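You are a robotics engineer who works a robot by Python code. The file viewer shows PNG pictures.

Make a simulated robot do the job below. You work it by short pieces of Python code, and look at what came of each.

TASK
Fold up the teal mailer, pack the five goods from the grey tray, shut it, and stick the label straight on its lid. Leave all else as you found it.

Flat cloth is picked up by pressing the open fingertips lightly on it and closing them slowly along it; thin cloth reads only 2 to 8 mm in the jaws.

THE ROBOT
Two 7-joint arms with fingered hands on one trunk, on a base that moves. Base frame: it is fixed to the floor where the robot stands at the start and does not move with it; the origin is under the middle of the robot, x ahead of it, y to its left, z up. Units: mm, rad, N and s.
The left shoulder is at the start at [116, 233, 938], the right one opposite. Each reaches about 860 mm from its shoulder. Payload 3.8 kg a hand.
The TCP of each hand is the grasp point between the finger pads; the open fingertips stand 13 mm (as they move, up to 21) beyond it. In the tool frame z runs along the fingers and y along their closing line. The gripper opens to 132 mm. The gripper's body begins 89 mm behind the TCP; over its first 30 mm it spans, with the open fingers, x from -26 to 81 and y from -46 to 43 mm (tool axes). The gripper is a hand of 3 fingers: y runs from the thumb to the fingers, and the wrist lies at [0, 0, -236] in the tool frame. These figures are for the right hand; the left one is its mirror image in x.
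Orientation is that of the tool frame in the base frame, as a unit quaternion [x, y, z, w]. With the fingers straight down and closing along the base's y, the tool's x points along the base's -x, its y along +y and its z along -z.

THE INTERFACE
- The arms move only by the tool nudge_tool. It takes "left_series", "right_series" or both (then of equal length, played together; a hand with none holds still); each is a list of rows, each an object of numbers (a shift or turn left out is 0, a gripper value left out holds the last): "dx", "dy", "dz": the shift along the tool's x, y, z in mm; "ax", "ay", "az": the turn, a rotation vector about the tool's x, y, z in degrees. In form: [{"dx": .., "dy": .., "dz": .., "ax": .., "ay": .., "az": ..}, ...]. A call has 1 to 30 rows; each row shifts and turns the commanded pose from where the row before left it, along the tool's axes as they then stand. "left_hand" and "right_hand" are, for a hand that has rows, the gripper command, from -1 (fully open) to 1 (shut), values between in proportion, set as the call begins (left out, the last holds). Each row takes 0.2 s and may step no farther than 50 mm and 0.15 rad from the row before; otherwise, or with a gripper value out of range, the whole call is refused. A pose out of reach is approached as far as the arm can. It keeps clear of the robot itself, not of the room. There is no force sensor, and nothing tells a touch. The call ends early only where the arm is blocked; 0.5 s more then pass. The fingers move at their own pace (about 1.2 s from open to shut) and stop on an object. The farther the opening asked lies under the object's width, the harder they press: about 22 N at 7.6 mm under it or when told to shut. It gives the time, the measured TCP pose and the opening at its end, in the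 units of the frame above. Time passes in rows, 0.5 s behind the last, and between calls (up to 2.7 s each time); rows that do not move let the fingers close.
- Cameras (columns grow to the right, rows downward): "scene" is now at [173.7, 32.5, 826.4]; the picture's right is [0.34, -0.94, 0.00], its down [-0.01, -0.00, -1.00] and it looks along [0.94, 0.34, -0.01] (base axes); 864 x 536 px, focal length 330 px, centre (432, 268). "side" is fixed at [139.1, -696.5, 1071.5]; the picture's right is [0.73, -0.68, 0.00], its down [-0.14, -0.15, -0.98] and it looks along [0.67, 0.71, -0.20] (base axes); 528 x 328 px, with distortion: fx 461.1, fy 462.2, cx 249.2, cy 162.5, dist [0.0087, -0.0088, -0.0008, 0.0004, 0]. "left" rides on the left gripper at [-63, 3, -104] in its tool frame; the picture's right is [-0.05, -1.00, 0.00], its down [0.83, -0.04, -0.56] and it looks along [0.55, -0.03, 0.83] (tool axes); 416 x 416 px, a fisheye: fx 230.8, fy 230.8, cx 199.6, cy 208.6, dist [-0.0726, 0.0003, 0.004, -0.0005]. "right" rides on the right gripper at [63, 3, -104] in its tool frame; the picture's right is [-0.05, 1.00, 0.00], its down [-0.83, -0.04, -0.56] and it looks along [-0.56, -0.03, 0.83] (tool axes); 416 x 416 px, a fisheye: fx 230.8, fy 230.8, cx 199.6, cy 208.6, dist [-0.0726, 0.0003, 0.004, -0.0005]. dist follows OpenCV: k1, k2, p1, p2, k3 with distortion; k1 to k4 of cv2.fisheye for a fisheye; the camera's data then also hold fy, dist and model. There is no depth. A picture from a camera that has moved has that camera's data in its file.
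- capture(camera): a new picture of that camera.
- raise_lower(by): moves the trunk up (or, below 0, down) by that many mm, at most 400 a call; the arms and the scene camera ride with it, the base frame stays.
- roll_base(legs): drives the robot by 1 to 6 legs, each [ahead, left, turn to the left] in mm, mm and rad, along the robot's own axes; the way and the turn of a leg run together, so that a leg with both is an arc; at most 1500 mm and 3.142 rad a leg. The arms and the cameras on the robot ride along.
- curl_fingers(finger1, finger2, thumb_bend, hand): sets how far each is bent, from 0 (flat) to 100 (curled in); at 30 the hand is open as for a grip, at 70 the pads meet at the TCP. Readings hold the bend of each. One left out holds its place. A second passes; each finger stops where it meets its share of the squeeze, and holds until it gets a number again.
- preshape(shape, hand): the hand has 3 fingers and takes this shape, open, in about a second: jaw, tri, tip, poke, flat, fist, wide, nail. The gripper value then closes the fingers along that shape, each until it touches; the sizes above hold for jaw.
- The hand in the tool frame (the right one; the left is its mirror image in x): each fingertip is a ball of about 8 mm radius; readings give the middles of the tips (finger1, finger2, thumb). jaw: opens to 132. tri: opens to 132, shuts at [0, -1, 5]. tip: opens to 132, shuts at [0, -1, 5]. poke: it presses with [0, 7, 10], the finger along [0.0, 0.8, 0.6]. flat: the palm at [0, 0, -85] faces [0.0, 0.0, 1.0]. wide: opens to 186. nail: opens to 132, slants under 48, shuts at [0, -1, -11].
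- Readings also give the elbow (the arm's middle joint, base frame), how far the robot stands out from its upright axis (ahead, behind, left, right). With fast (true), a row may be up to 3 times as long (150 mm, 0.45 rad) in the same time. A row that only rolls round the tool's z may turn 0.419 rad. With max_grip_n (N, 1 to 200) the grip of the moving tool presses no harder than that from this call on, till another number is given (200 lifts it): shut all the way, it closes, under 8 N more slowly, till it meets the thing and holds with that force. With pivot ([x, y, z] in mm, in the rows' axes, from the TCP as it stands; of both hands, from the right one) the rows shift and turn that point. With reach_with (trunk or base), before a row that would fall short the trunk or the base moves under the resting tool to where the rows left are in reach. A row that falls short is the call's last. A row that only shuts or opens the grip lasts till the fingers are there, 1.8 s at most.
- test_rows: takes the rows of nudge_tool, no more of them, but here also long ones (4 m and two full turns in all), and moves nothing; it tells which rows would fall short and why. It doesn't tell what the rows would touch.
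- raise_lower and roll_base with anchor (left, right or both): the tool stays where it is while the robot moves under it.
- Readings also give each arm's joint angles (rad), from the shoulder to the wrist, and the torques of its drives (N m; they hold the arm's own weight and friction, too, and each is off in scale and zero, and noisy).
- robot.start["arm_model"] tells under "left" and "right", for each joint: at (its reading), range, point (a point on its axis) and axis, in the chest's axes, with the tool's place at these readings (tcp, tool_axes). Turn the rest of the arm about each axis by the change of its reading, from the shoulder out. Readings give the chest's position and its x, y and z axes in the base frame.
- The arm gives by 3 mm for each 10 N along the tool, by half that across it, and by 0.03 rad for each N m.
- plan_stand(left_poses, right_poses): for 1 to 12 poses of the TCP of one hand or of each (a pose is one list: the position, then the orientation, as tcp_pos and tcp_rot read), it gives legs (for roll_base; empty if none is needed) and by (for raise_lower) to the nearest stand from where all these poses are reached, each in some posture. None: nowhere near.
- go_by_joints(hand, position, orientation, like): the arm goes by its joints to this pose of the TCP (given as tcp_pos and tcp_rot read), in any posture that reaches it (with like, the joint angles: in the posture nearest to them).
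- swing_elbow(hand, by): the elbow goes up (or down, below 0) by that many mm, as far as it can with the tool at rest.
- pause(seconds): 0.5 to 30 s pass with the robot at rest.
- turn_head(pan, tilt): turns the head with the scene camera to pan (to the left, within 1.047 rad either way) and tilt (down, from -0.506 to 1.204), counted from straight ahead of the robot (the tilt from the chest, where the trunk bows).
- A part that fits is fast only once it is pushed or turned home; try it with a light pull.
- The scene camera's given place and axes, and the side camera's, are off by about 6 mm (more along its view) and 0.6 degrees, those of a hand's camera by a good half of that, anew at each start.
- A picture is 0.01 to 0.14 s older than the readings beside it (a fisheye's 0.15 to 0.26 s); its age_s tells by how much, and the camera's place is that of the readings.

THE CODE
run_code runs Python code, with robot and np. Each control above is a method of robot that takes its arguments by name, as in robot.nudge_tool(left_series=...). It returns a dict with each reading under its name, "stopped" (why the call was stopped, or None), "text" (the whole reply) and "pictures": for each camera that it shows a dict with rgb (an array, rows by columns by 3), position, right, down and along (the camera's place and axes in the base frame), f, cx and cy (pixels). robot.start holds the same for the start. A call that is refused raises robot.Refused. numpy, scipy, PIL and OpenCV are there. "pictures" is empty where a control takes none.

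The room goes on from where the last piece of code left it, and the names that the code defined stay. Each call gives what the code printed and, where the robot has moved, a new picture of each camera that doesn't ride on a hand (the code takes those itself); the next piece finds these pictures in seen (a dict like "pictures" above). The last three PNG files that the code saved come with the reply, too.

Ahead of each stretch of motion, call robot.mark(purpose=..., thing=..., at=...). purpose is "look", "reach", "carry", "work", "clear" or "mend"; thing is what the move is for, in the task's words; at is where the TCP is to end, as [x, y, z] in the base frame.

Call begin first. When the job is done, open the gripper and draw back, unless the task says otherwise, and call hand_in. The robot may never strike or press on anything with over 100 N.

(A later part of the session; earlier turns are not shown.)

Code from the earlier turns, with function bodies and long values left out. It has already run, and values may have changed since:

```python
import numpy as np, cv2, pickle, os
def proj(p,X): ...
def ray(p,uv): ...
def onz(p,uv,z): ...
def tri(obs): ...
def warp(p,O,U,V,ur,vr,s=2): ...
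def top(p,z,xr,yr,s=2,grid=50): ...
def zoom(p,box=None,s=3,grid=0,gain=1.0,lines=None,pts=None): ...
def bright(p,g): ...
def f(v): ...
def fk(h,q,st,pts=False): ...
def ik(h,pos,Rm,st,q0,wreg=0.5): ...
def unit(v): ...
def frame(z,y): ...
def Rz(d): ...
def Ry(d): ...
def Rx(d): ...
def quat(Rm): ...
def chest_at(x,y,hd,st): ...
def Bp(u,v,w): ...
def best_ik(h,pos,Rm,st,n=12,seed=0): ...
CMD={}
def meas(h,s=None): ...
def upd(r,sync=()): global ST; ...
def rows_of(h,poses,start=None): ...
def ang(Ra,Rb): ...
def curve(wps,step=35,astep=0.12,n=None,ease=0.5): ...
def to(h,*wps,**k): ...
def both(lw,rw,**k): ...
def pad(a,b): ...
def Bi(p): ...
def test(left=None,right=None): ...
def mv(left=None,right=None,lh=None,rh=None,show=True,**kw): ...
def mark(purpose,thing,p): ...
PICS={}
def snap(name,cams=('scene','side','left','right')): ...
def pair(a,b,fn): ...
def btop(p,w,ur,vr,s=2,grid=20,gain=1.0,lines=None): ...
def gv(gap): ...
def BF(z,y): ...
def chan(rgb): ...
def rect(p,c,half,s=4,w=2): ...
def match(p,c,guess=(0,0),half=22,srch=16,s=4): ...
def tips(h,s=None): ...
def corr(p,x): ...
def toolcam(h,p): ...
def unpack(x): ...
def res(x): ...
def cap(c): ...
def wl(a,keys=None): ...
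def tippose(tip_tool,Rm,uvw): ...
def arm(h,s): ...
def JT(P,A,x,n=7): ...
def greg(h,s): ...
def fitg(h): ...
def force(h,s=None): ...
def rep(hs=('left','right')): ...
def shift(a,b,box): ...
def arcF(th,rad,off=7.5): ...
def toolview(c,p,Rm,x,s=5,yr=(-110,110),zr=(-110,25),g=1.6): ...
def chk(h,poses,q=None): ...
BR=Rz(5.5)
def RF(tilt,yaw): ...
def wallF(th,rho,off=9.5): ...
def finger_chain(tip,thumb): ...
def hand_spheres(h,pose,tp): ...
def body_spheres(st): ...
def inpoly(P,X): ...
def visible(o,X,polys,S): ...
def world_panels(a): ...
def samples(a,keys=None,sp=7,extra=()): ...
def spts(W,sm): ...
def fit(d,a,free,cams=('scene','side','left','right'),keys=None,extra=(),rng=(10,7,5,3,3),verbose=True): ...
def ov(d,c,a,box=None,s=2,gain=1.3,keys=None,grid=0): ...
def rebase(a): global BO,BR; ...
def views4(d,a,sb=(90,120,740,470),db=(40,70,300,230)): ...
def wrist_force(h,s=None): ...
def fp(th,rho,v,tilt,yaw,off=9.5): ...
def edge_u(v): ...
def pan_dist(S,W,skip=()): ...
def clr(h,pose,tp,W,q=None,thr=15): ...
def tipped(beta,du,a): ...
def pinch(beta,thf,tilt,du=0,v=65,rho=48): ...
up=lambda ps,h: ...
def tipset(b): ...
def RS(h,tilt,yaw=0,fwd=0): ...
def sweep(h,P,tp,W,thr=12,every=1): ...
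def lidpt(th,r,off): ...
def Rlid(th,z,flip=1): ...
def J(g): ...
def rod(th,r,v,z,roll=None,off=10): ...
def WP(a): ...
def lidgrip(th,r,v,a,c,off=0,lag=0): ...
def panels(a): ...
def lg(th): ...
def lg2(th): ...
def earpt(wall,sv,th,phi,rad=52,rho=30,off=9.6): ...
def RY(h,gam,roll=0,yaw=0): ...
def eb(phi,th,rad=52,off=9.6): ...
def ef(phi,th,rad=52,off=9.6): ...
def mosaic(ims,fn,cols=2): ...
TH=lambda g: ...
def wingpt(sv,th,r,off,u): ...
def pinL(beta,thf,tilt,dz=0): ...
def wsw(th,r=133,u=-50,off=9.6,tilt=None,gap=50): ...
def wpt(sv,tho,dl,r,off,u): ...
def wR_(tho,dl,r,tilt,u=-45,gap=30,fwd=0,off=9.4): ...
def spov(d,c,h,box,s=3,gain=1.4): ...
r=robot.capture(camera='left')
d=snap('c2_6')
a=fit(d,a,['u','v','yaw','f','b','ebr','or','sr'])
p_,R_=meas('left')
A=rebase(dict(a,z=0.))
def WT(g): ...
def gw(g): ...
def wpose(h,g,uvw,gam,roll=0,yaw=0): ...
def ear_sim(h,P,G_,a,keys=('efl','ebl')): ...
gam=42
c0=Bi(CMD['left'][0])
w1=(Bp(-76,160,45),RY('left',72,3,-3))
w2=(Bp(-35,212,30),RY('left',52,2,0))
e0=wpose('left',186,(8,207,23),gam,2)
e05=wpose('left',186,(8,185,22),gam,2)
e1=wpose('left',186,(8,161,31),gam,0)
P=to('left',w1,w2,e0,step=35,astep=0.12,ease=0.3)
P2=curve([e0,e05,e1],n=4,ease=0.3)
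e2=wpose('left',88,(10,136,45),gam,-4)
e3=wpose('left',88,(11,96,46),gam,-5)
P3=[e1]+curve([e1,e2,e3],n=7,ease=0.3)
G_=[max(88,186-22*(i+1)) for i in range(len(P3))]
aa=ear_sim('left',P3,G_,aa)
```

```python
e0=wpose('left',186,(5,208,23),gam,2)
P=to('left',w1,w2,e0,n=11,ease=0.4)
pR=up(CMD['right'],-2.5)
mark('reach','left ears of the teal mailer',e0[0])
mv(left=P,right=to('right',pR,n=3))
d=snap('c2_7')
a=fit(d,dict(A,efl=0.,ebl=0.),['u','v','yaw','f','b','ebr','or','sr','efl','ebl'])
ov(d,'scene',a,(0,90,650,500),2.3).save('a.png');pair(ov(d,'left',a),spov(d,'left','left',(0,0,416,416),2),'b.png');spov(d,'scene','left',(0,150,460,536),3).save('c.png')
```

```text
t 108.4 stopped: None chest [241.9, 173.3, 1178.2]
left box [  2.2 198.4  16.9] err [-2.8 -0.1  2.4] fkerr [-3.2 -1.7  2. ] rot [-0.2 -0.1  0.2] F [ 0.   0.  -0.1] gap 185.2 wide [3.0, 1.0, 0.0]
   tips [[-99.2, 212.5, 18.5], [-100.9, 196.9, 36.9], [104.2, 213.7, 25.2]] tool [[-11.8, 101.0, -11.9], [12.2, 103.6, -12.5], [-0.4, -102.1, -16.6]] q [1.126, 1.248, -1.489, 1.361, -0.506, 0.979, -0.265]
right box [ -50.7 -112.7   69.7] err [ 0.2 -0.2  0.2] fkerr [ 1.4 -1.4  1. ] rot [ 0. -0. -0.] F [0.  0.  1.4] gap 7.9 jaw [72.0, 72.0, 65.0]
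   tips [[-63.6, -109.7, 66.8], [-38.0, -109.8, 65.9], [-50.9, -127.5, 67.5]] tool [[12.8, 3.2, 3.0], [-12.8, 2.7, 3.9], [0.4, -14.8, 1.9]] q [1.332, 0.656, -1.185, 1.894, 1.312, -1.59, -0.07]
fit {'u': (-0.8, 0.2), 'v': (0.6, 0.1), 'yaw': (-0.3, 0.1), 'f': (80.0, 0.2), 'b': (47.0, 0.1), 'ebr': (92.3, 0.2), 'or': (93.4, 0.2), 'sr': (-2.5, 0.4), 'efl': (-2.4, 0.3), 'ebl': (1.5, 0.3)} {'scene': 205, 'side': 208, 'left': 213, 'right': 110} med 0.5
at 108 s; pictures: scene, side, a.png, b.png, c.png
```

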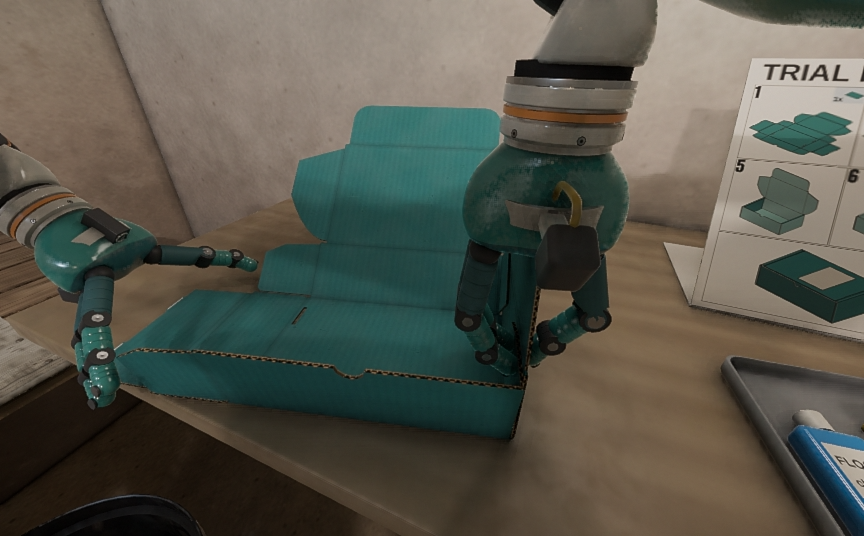

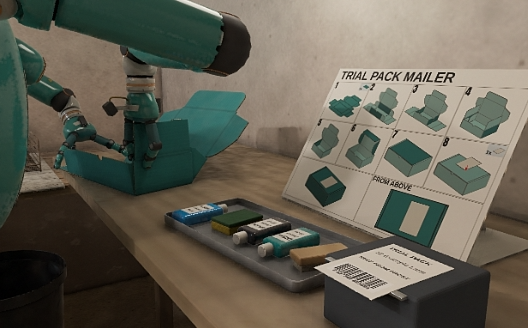

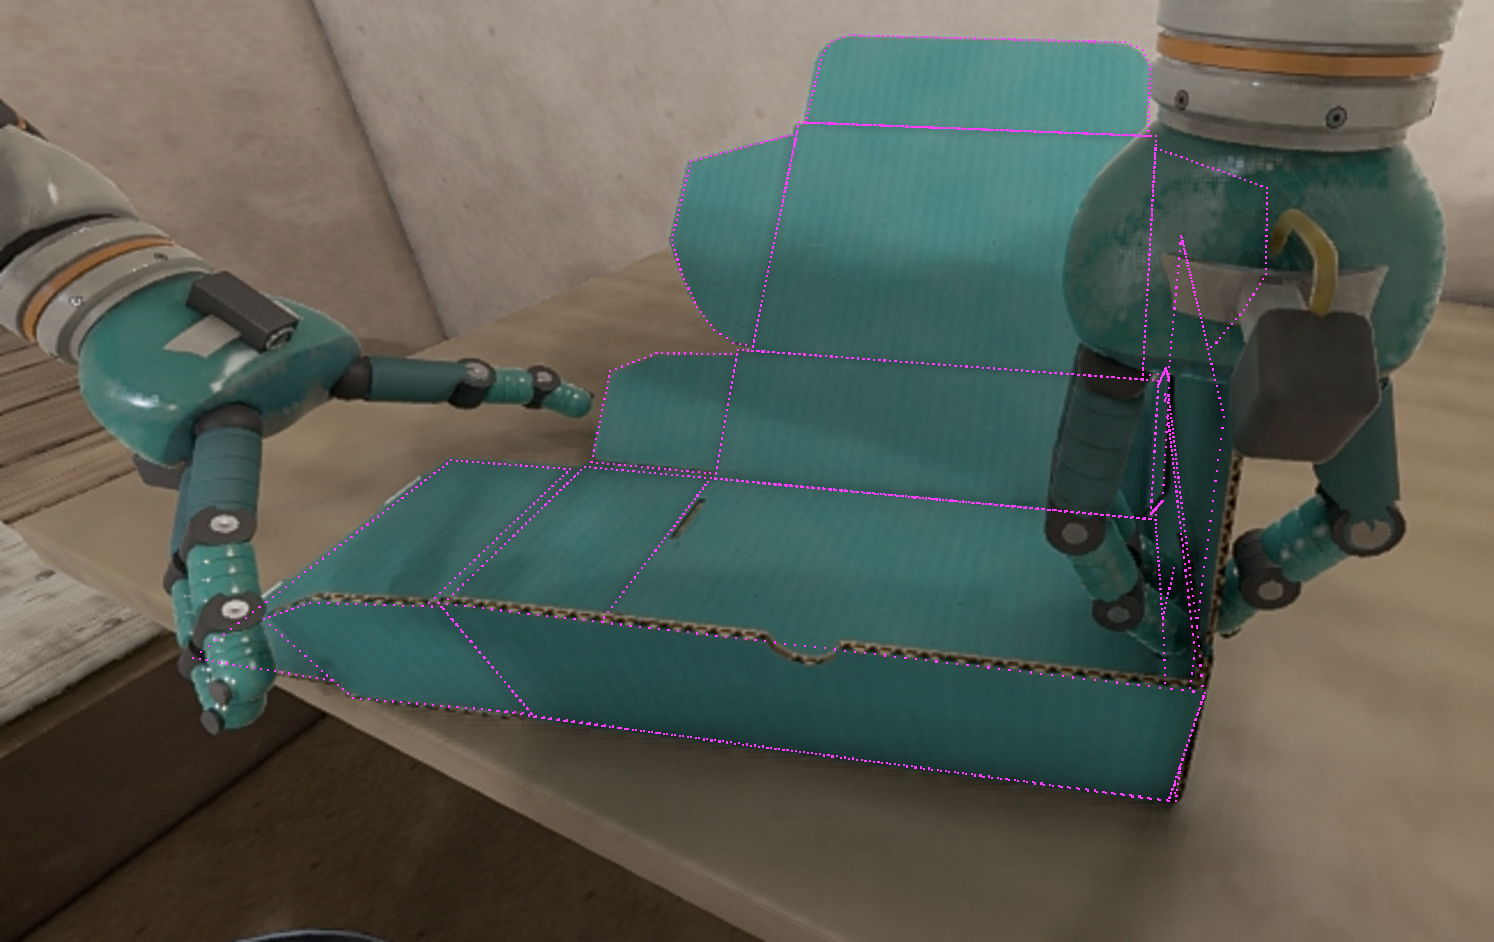

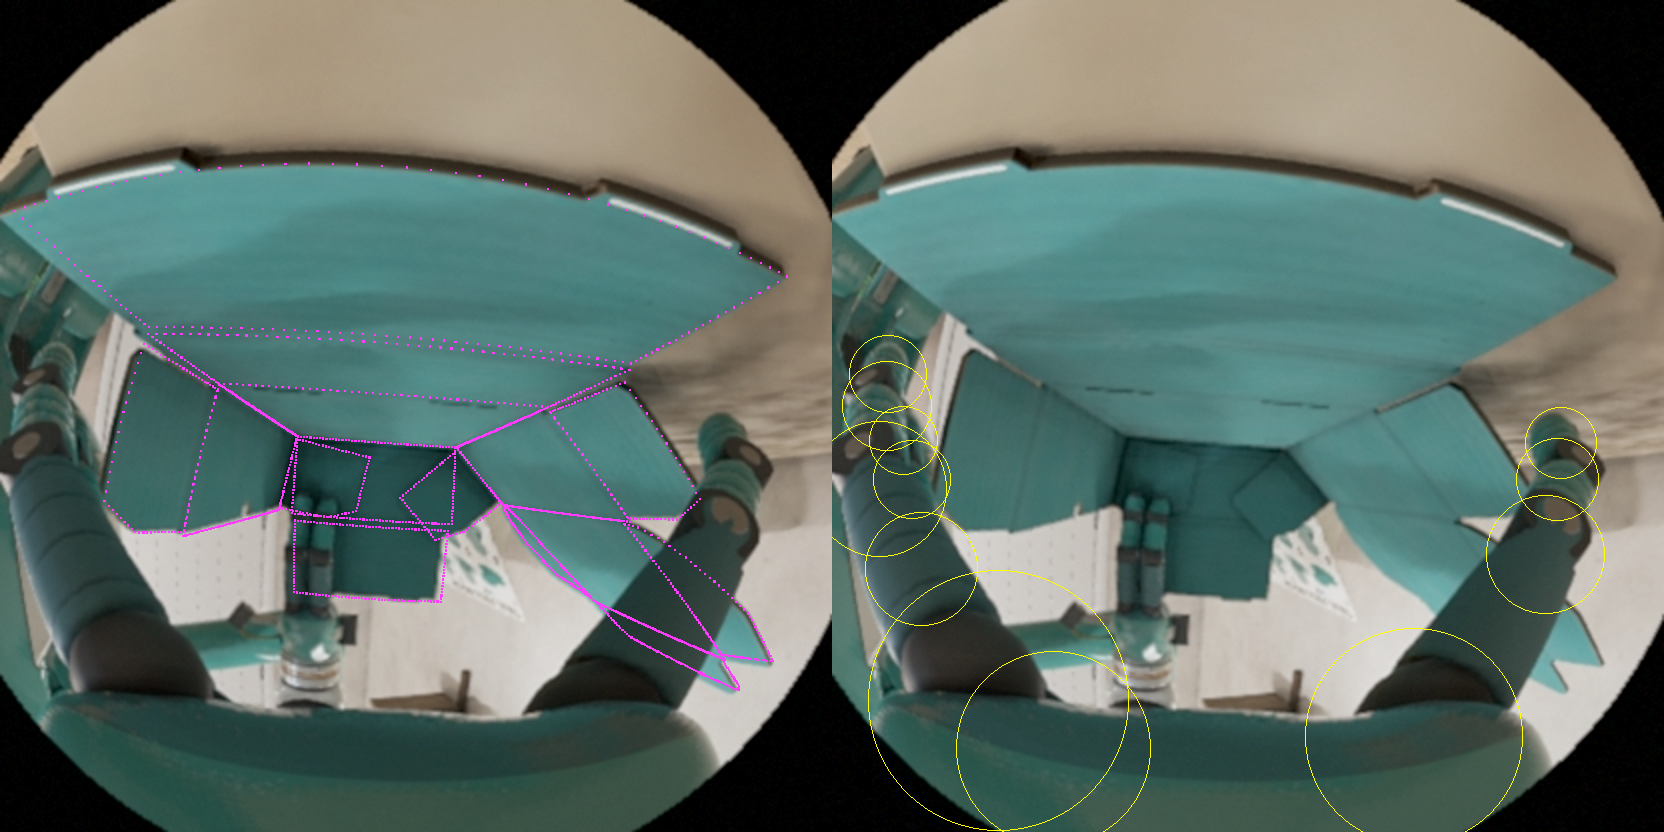

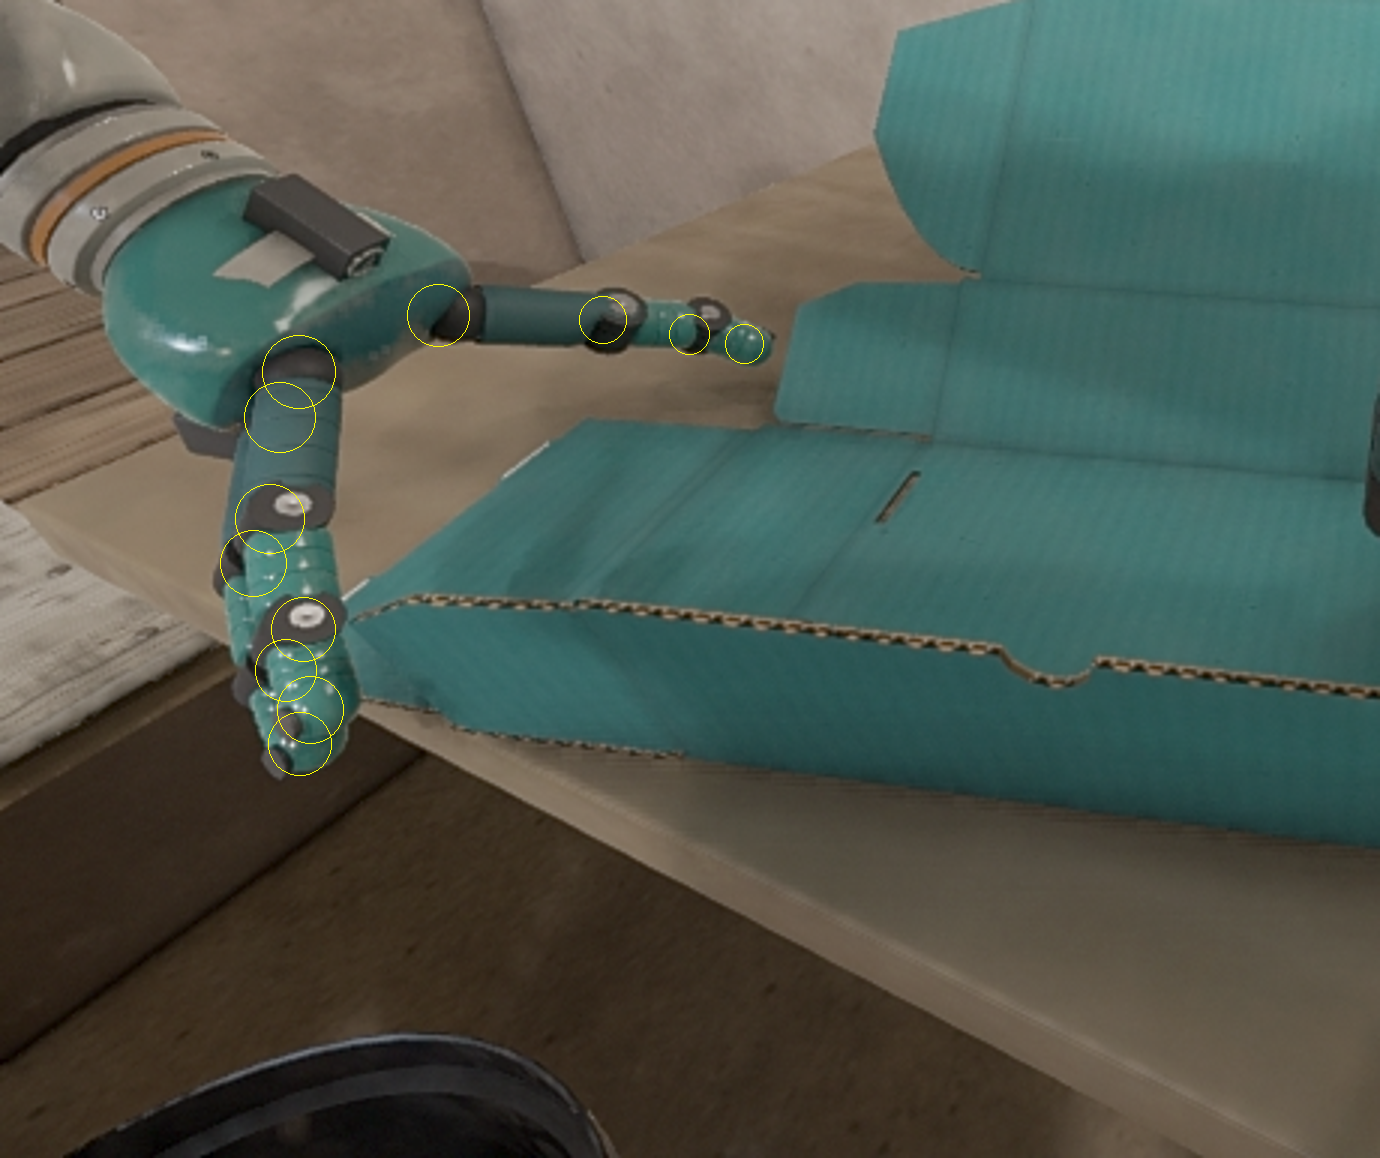

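```python
A=rebase(dict(a,z=0.))
BIASL=BR@np.array([-2.8,-0.3,2.3])
def lb(ps): return (ps[0]-BIASL,ps[1])
TW=np.array(ST['left_fingertips'])
def WT(g):
    y=g/2+8.7;z=float(np.interp(y,[74,85,94,98.3,102],[5,0.5,-6,-9.9,-12.5]));zt=float(np.interp(y,[74,85,94,98,102],[4,-1.5,-8.5,-12.2,-16.6]))
    return [[-12,y,z],[12,y,z],[0,-y,zt]]
ea=wpose('left',186,(3.5,196,18.5),gam,5,3);eb_=wpose('left',186,(4,181,19),gam,5,2);e1=wpose('left',186,(7,160,31),gam,0)
P2=curve([meas('left'),ea,eb_,e1],n=8,ease=0.3)
for p in P2: print([Bi(p[0]+p[1]@np.array(t)).round(0).tolist() for t in WT(186)])
aa=ear_sim('left',P2,[186]*8,A)
W=world_panels(A)
for p in P2[:5]:
    t=[p[0]+p[1]@np.array(t) for t in WT(186)]
    nb=unit(np.cross(W['ebl'][1]-W['ebl'][0],W['ebl'][2]-W['ebl'][1]));nf=unit(np.cross(W['efl'][1]-W['efl'][0],W['efl'][2]-W['efl'][1]))
    print('ball margins: thumb',round(abs((t[2]-W['ebl'][0])@nb)-9.25,1),'upper finger',round(abs((t[1]-W['efl'][0])@nf)-9.25,1))
```

```text
BO [683.89 284.68 800.2 ] yaw 2.4
[[-99.0, 209.0, 17.0], [-98.0, 193.0, 34.0], [104.0, 208.0, 20.0]]
[[-99.0, 205.0, 16.0], [-98.0, 189.0, 34.0], [105.0, 202.0, 15.0]]
[[-98.0, 198.0, 16.0], [-97.0, 182.0, 34.0], [105.0, 195.0, 15.0]]
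[[-98.0, 189.0, 17.0], [-97.0, 173.0, 34.0], [105.0, 188.0, 15.0]]
[[-98.0, 182.0, 16.0], [-97.0, 166.0, 34.0], [106.0, 181.0, 17.0]]
[[-97.0, 177.0, 17.0], [-96.0, 161.0, 35.0], [107.0, 174.0, 22.0]]
[[-96.0, 172.0, 20.0], [-95.0, 156.0, 37.0], [108.0, 168.0, 28.0]]
[[-95.0, 168.0, 22.0], [-95.0, 152.0, 40.0], [109.0, 163.0, 34.0]]
0 186 [('efl', -2, 1.4, 'f2.12', 'rad', 82, 'rho', 41), ('ebl', 2, 11.2, 'th.14', 'rad', 90, 'rho', 33)] {'table': (8.3, 'f1.14')}
1 186 [('efl', 1, -0.0, 'f2.11', 'rad', 81, 'rho', 42), ('ebl', 2, 7.8, 'th.13', 'rad', 87, 'rho', 30)] {'table': (7.1, 'th.14')}
2 186 [('efl', 9, 0.5, 'f2.9', 'rad', 76, 'rho', 44), ('ebl', 2, 3.1, 'th.13', 'rad', 81, 'rho', 30)] {'table': (6.3, 'th.14')}
3 186 [('efl', 15, 0.0, 'f2.7', 'rad', 80, 'rho', 51), ('ebl', 6, 0.0, 'th.11', 'rad', 80, 'rho', 30)] {'table': (6.7, 'th.14')}
4 186 [('efl', 20, 0.5, 'f2.6', 'rad', 80, 'rho', 55), ('ebl', 15, 0.5, 'th.8', 'rad', 81, 'rho', 32)] {'table': (7.9, 'f1.14')}
5 186 [('efl', 24, 0.4, 'f2.6', 'rad', 74, 'rho', 56), ('ebl', 22, 0.5, 'th.7', 'rad', 81, 'rho', 35)] {'table': (9.0, 'f1.14')}
6 186 [('efl', 27, 0.4, 'f2.4', 'rad', 76, 'rho', 63), ('ebl', 29, 1.0, 'th.7', 'rad', 76, 'rho', 40)] {}
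7 186 [('efl', 28, 0.0, 'f2.6', 'rad', 66, 'rho', 62), ('ebl', 33, 0.7, 'th.7', 'rad', 72, 'rho', 44)] {}
ball margins: thumb 0.7 upper finger 3.7
ball margins: thumb 4.2 upper finger 3.2
ball margins: thumb 4.8 upper finger 2.9
ball margins: thumb 4.5 upper finger 2.9
ball margins: thumb 3.0 upper finger 3.0
at 108 s; pictures: none, as the robot has not moved
```

```python
P2=to('left',lb(ea),lb(eb_),lb(e1),n=6,ease=0.3)
mark('work','left ears of the teal mailer',e1[0])
mv(left=P2)
d=snap('c2_8')
a=fit(d,dict(A,efl=27.,ebl=30.,b=52),['u','v','yaw','f','b','efl','ebl'],rng=(14,10,7,5,3,3))
ov(d,'scene',a,(0,90,650,500),2.3).save('a.png');pair(ov(d,'left',a),ov(d,'right',a),'b.png')
```

```text
t 110.1 stopped: None chest [242.0, 173.2, 1178.1]
left box [  8.3 150.8  23.3] err [-1.5 -0.4  2.8] fkerr [-2. -3.  3.] rot [-0.2  0.1  0.3] F [ 1.1  1.1 -1. ] gap 184.4 wide [3.0, 4.0, 0.0]
   tips [[-92.8, 167.0, 22.6], [-91.8, 150.3, 39.1], [110.4, 164.0, 34.0]] tool [[-11.8, 101.0, -11.9], [11.6, 100.2, -10.5], [-0.4, -102.1, -16.6]] q [1.168, 1.211, -1.494, 1.452, -0.557, 0.885, -0.187]
right box [ -48.3 -115.4   69.2] err [ 1.3 -1.9 -0.3] fkerr [ 0.5 -2.2  0.1] rot [-0.2  0.2 -0.2] F [-0.6 -2.4  1.1] gap 7.9 jaw [72.0, 73.0, 64.0]
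   tips [[-61.1, -112.4, 66.3], [-35.9, -114.3, 65.3], [-48.2, -131.1, 66.9]] tool [[12.8, 3.2, 3.0], [-12.4, 0.8, 3.9], [0.2, -15.8, 2.1]] q [1.33, 0.656, -1.185, 1.894, 1.314, -1.592, -0.068]
fit {'u': (8.9, 0.2), 'v': (-5.8, 0.1), 'yaw': (-4.3, 0.1), 'f': (79.8, 0.2), 'b': (47.9, 0.1), 'efl': (6.5, 0.2), 'ebl': (28.8, 0.3)} {'scene': 191, 'side': 216, 'left': 173, 'right': 107} med 0.51
at 110 s; pictures: scene, side, a.png, b.png
```

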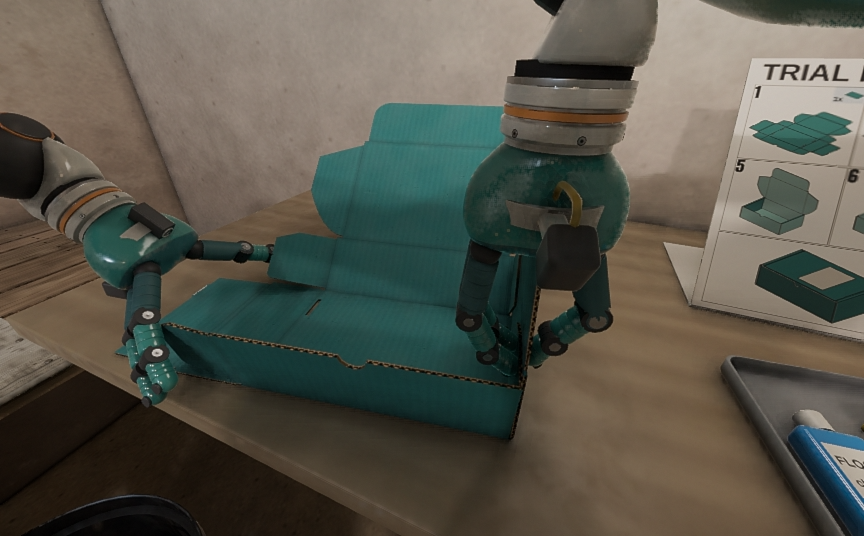

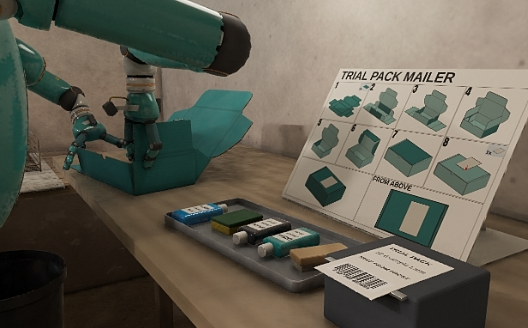

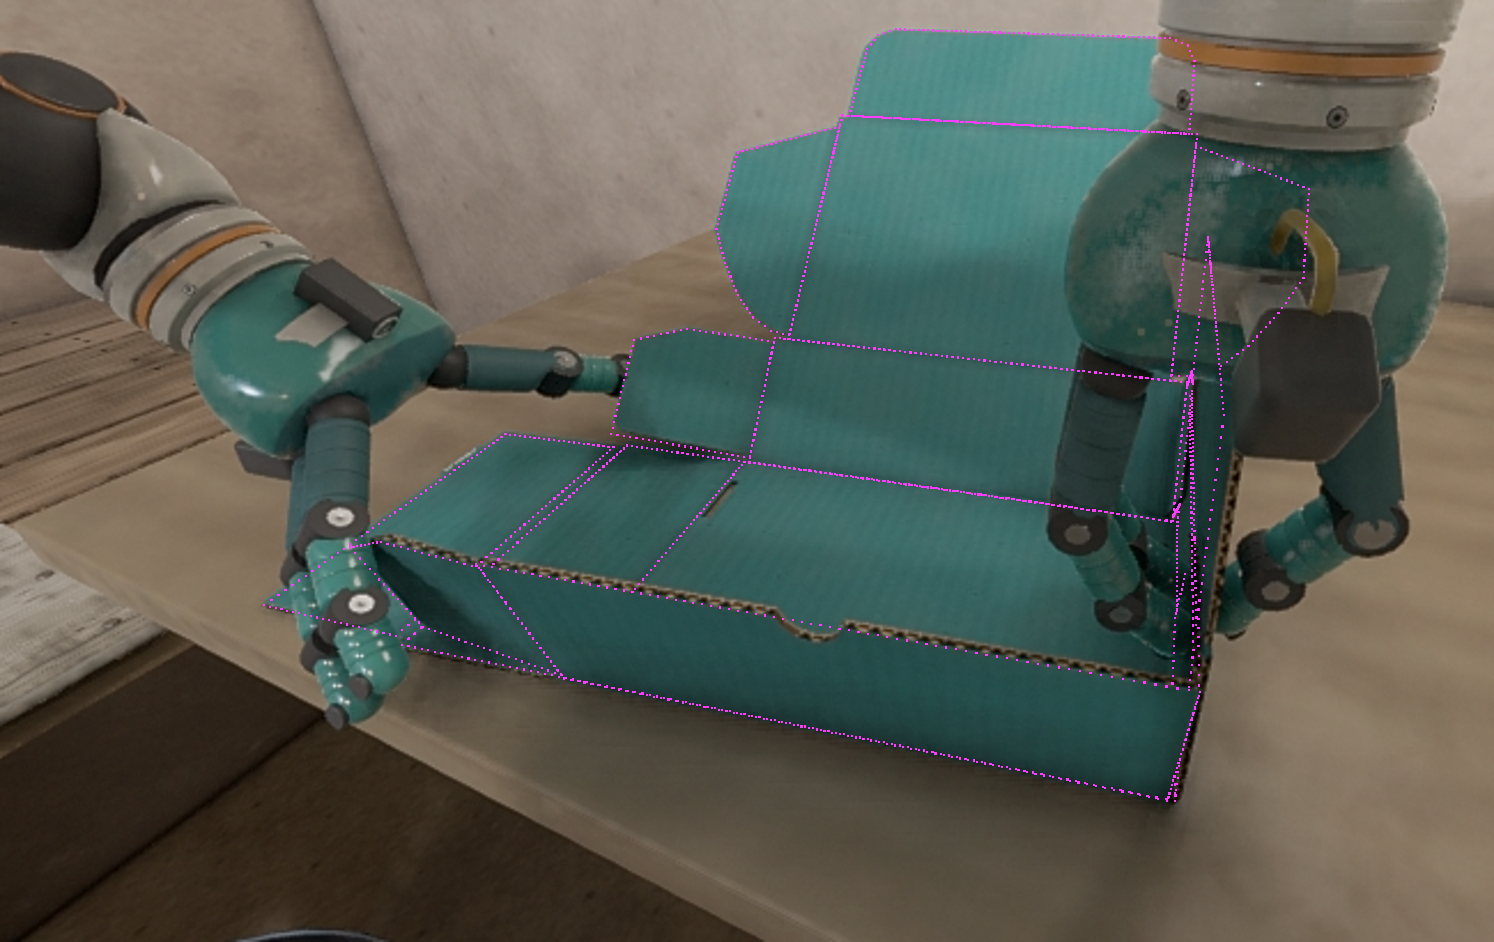

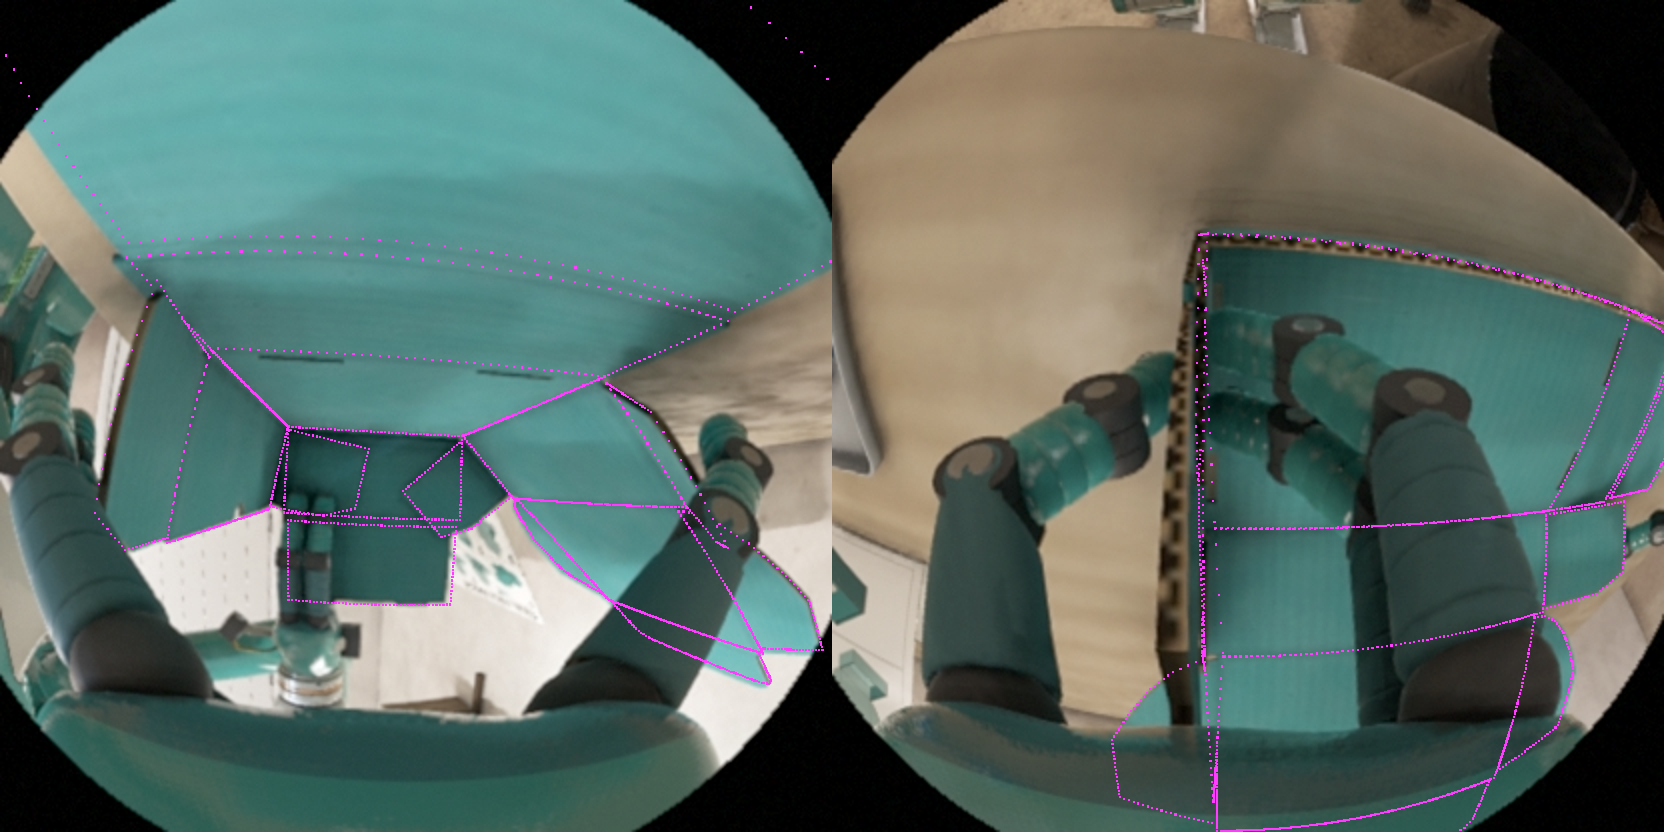

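```python
e2=wpose('left',88,(12,134,45),gam,-4);e3=wpose('left',88,(12,96,46),gam,-5)
P3=to('left',lb(e2),lb(e3),n=8,ease=0.3)
mark('work','left ears of the teal mailer',e3[0])
mv(left=P3,lh=gw(88))
d=snap('c2_9')
a=fit(d,dict(A,efl=125.,ebl=125.,b=46,v=-3.),['u','v','yaw','f','b','efl','ebl','or'],rng=(14,10,7,5,3,3))
ov(d,'scene',a,(0,90,650,500),2.3).save('a.png');pair(ov(d,'left',a),ov(d,'right',a),'b.png')
```

```text
t 112.2 stopped: None chest [241.8, 173.3, 1178.1]
left box [10.9 99.7 49. ] err [-3.9 -0.3  2. ] fkerr [-3.7 -1.7  2.8] rot [-0.   0.1 -0. ] F [-0.8  2.2  0.5] gap 143.6 wide [30.0, 16.0, 23.0]
   tips [[-62.8, 108.4, 32.2], [-78.3, 100.2, 55.0], [85.1, 92.6, 51.2]] tool [[-11.9, 75.0, 4.9], [11.8, 88.5, -4.2], [0.0, -74.5, 3.7]] q [1.241, 1.19, -1.496, 1.567, -0.63, 0.805, -0.108]
right box [ -48.2 -115.2   69.2] err [ 1.4 -1.7 -0.3] fkerr [ 0.7 -1.7  0.7] rot [-0.1  0.1 -0.4] F [-0.1 -2.2  1.2] gap 8.2 jaw [72.0, 74.0, 64.0]
   tips [[-60.1, -111.2, 65.0], [-35.8, -115.2, 66.2], [-48.1, -130.9, 66.8]] tool [[11.9, 4.1, 4.3], [-12.4, -0.3, 3.0], [0.2, -15.8, 2.1]] q [1.33, 0.656, -1.183, 1.894, 1.314, -1.592, -0.066]
fit {'u': (6.6, 0.3), 'v': (-4.5, 0.2), 'yaw': (-5.0, 0.1), 'f': (87.6, 0.3), 'b': (48.6, 0.1), 'efl': (150.3, 0.7), 'ebl': (121.0, 0.6), 'or': (90.8, 0.1)} {'scene': 81, 'side': 98, 'left': 122, 'right': 86} med 0.74
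at 112 s; pictures: scene, side, a.png, b.png
```

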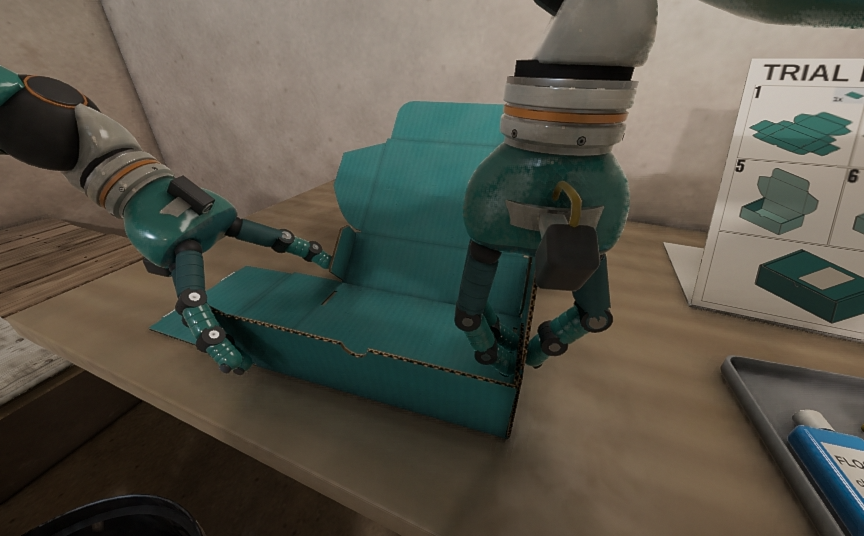

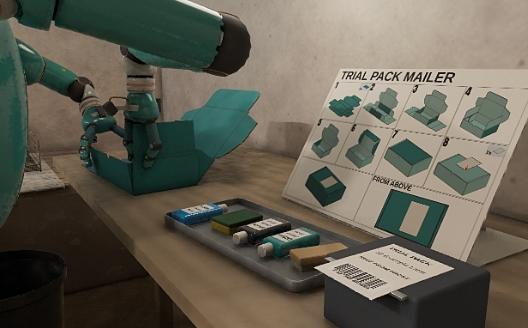

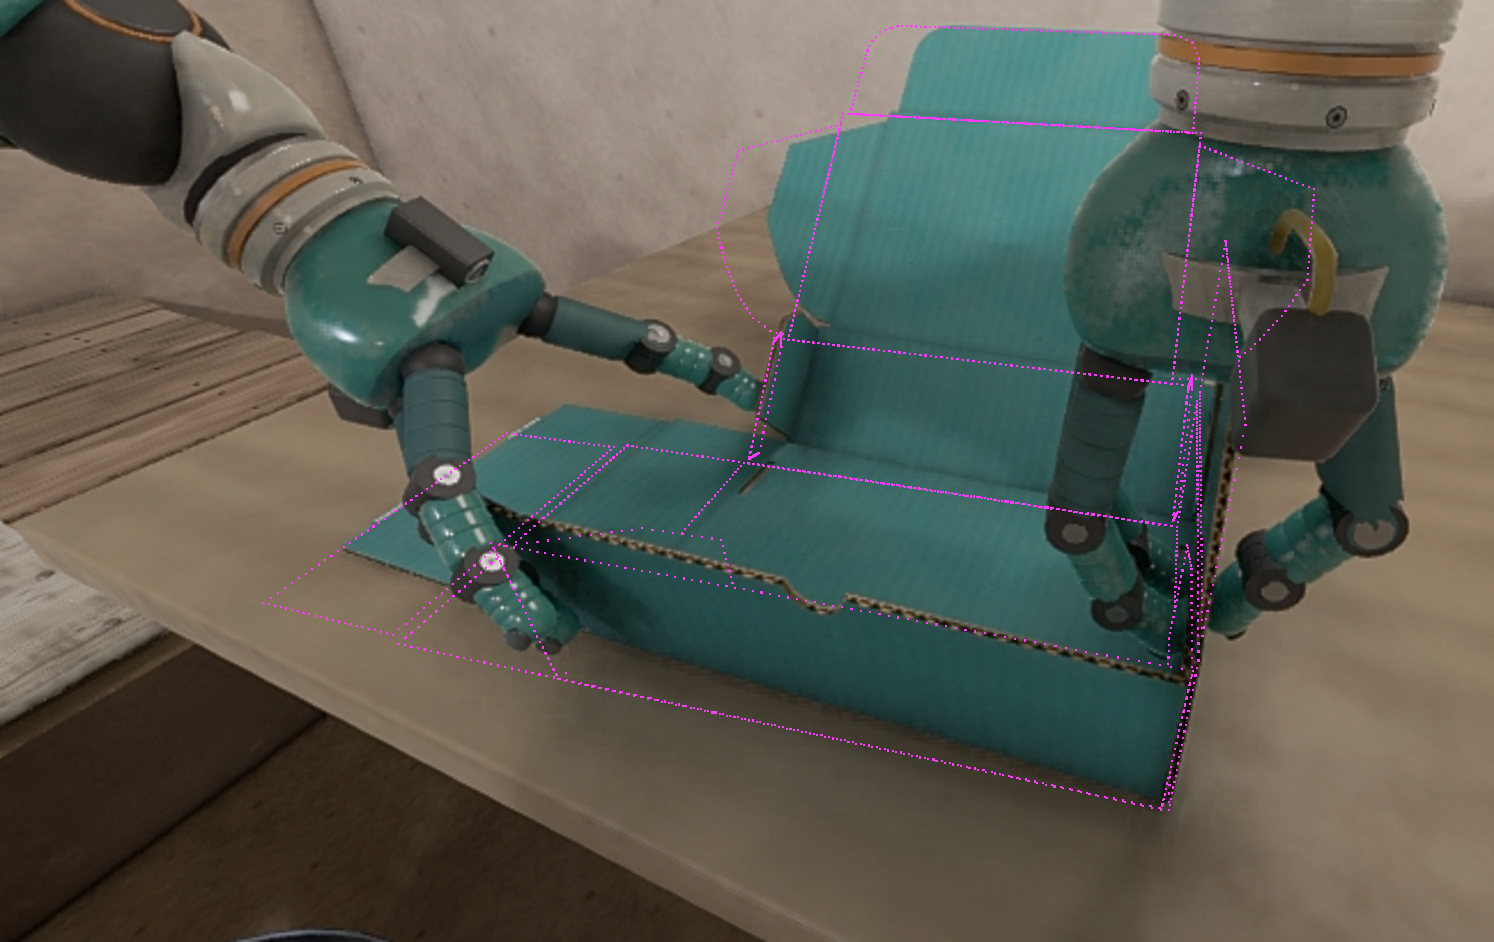

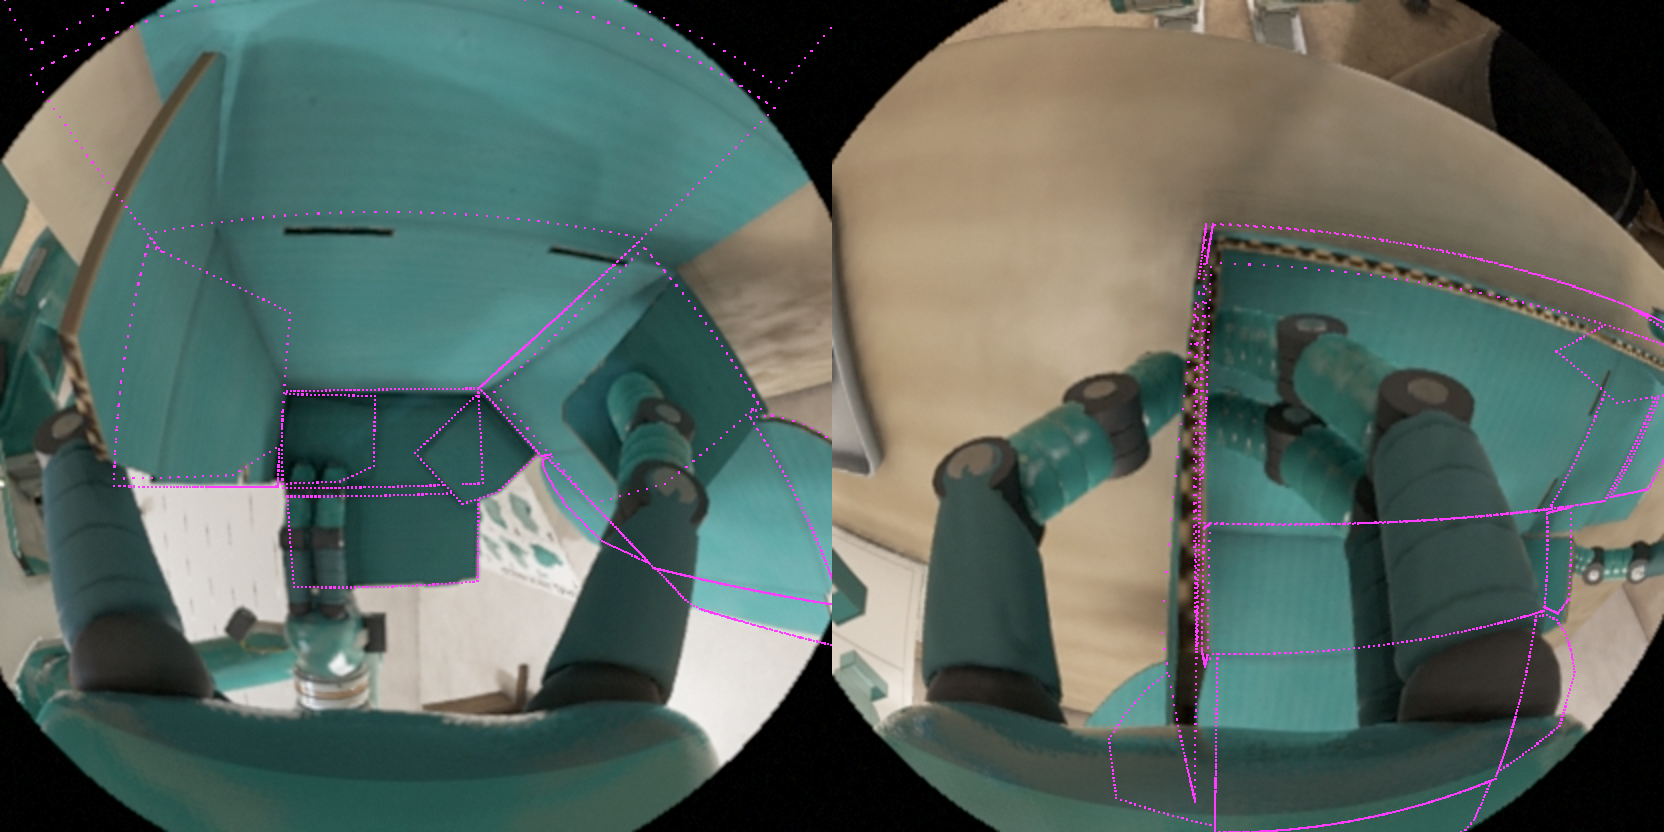

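```python
a=dict(A,efl=8.,ebl=95.,b=47,u=19.,v=-11.,yaw=-9.5,f=80.)
a=fit(d,a,['u','v','yaw','f','b','efl','ebl','or','ol','roll','z'],rng=(14,10,7,5,3,3))
ov(d,'scene',a,(120,200,400,400),5.5).save('a.png');pair(ov(d,'left',a,(0,0,208,260),4),zoom(d['left'],(0,0,208,260),4,gain=1.3),'b.png')
d8=PICS['c2_8'];a8=fit(d8,dict(A,efl=5.,ebl=29.,b=48,u=9.,v=-6.,yaw=-4.3),['u','v','yaw','f','b','efl','ebl','ol','roll','z'])
pair(zoom(PICS['c2_7']['left'],(30,130,170,290),6,gain=1.3),zoom(d8['left'],(20,100,160,260),6,gain=1.3),'c.png')
```

```text
fit {'u': (21.9, 0.2), 'v': (-11.1, 0.2), 'yaw': (-9.5, 0.1), 'f': (79.1, 0.2), 'b': (48.7, 0.1), 'efl': (9.7, 0.2), 'ebl': (106.9, 0.4), 'or': (92.3, 0.1), 'ol': (-0.0, 0.2), 'roll': (0.2, 0.1), 'z': (-0.7, 0.1)} {'scene': 182, 'side': 203, 'left': 171, 'right': 103} med 0.51
fit {'u': (9.3, 0.3), 'v': (-5.9, 0.1), 'yaw': (-4.1, 0.1), 'f': (81.0, 0.2), 'b': (48.3, 0.1), 'efl': (6.1, 0.2), 'ebl': (29.6, 0.4), 'ol': (0.8, 0.2), 'roll': (0.2, 0.1), 'z': (-1.7, 0.2)} {'scene': 192, 'side': 222, 'left': 173, 'right': 117} med 0.5
at 112 s; pictures: a.png, b.png, c.png
```

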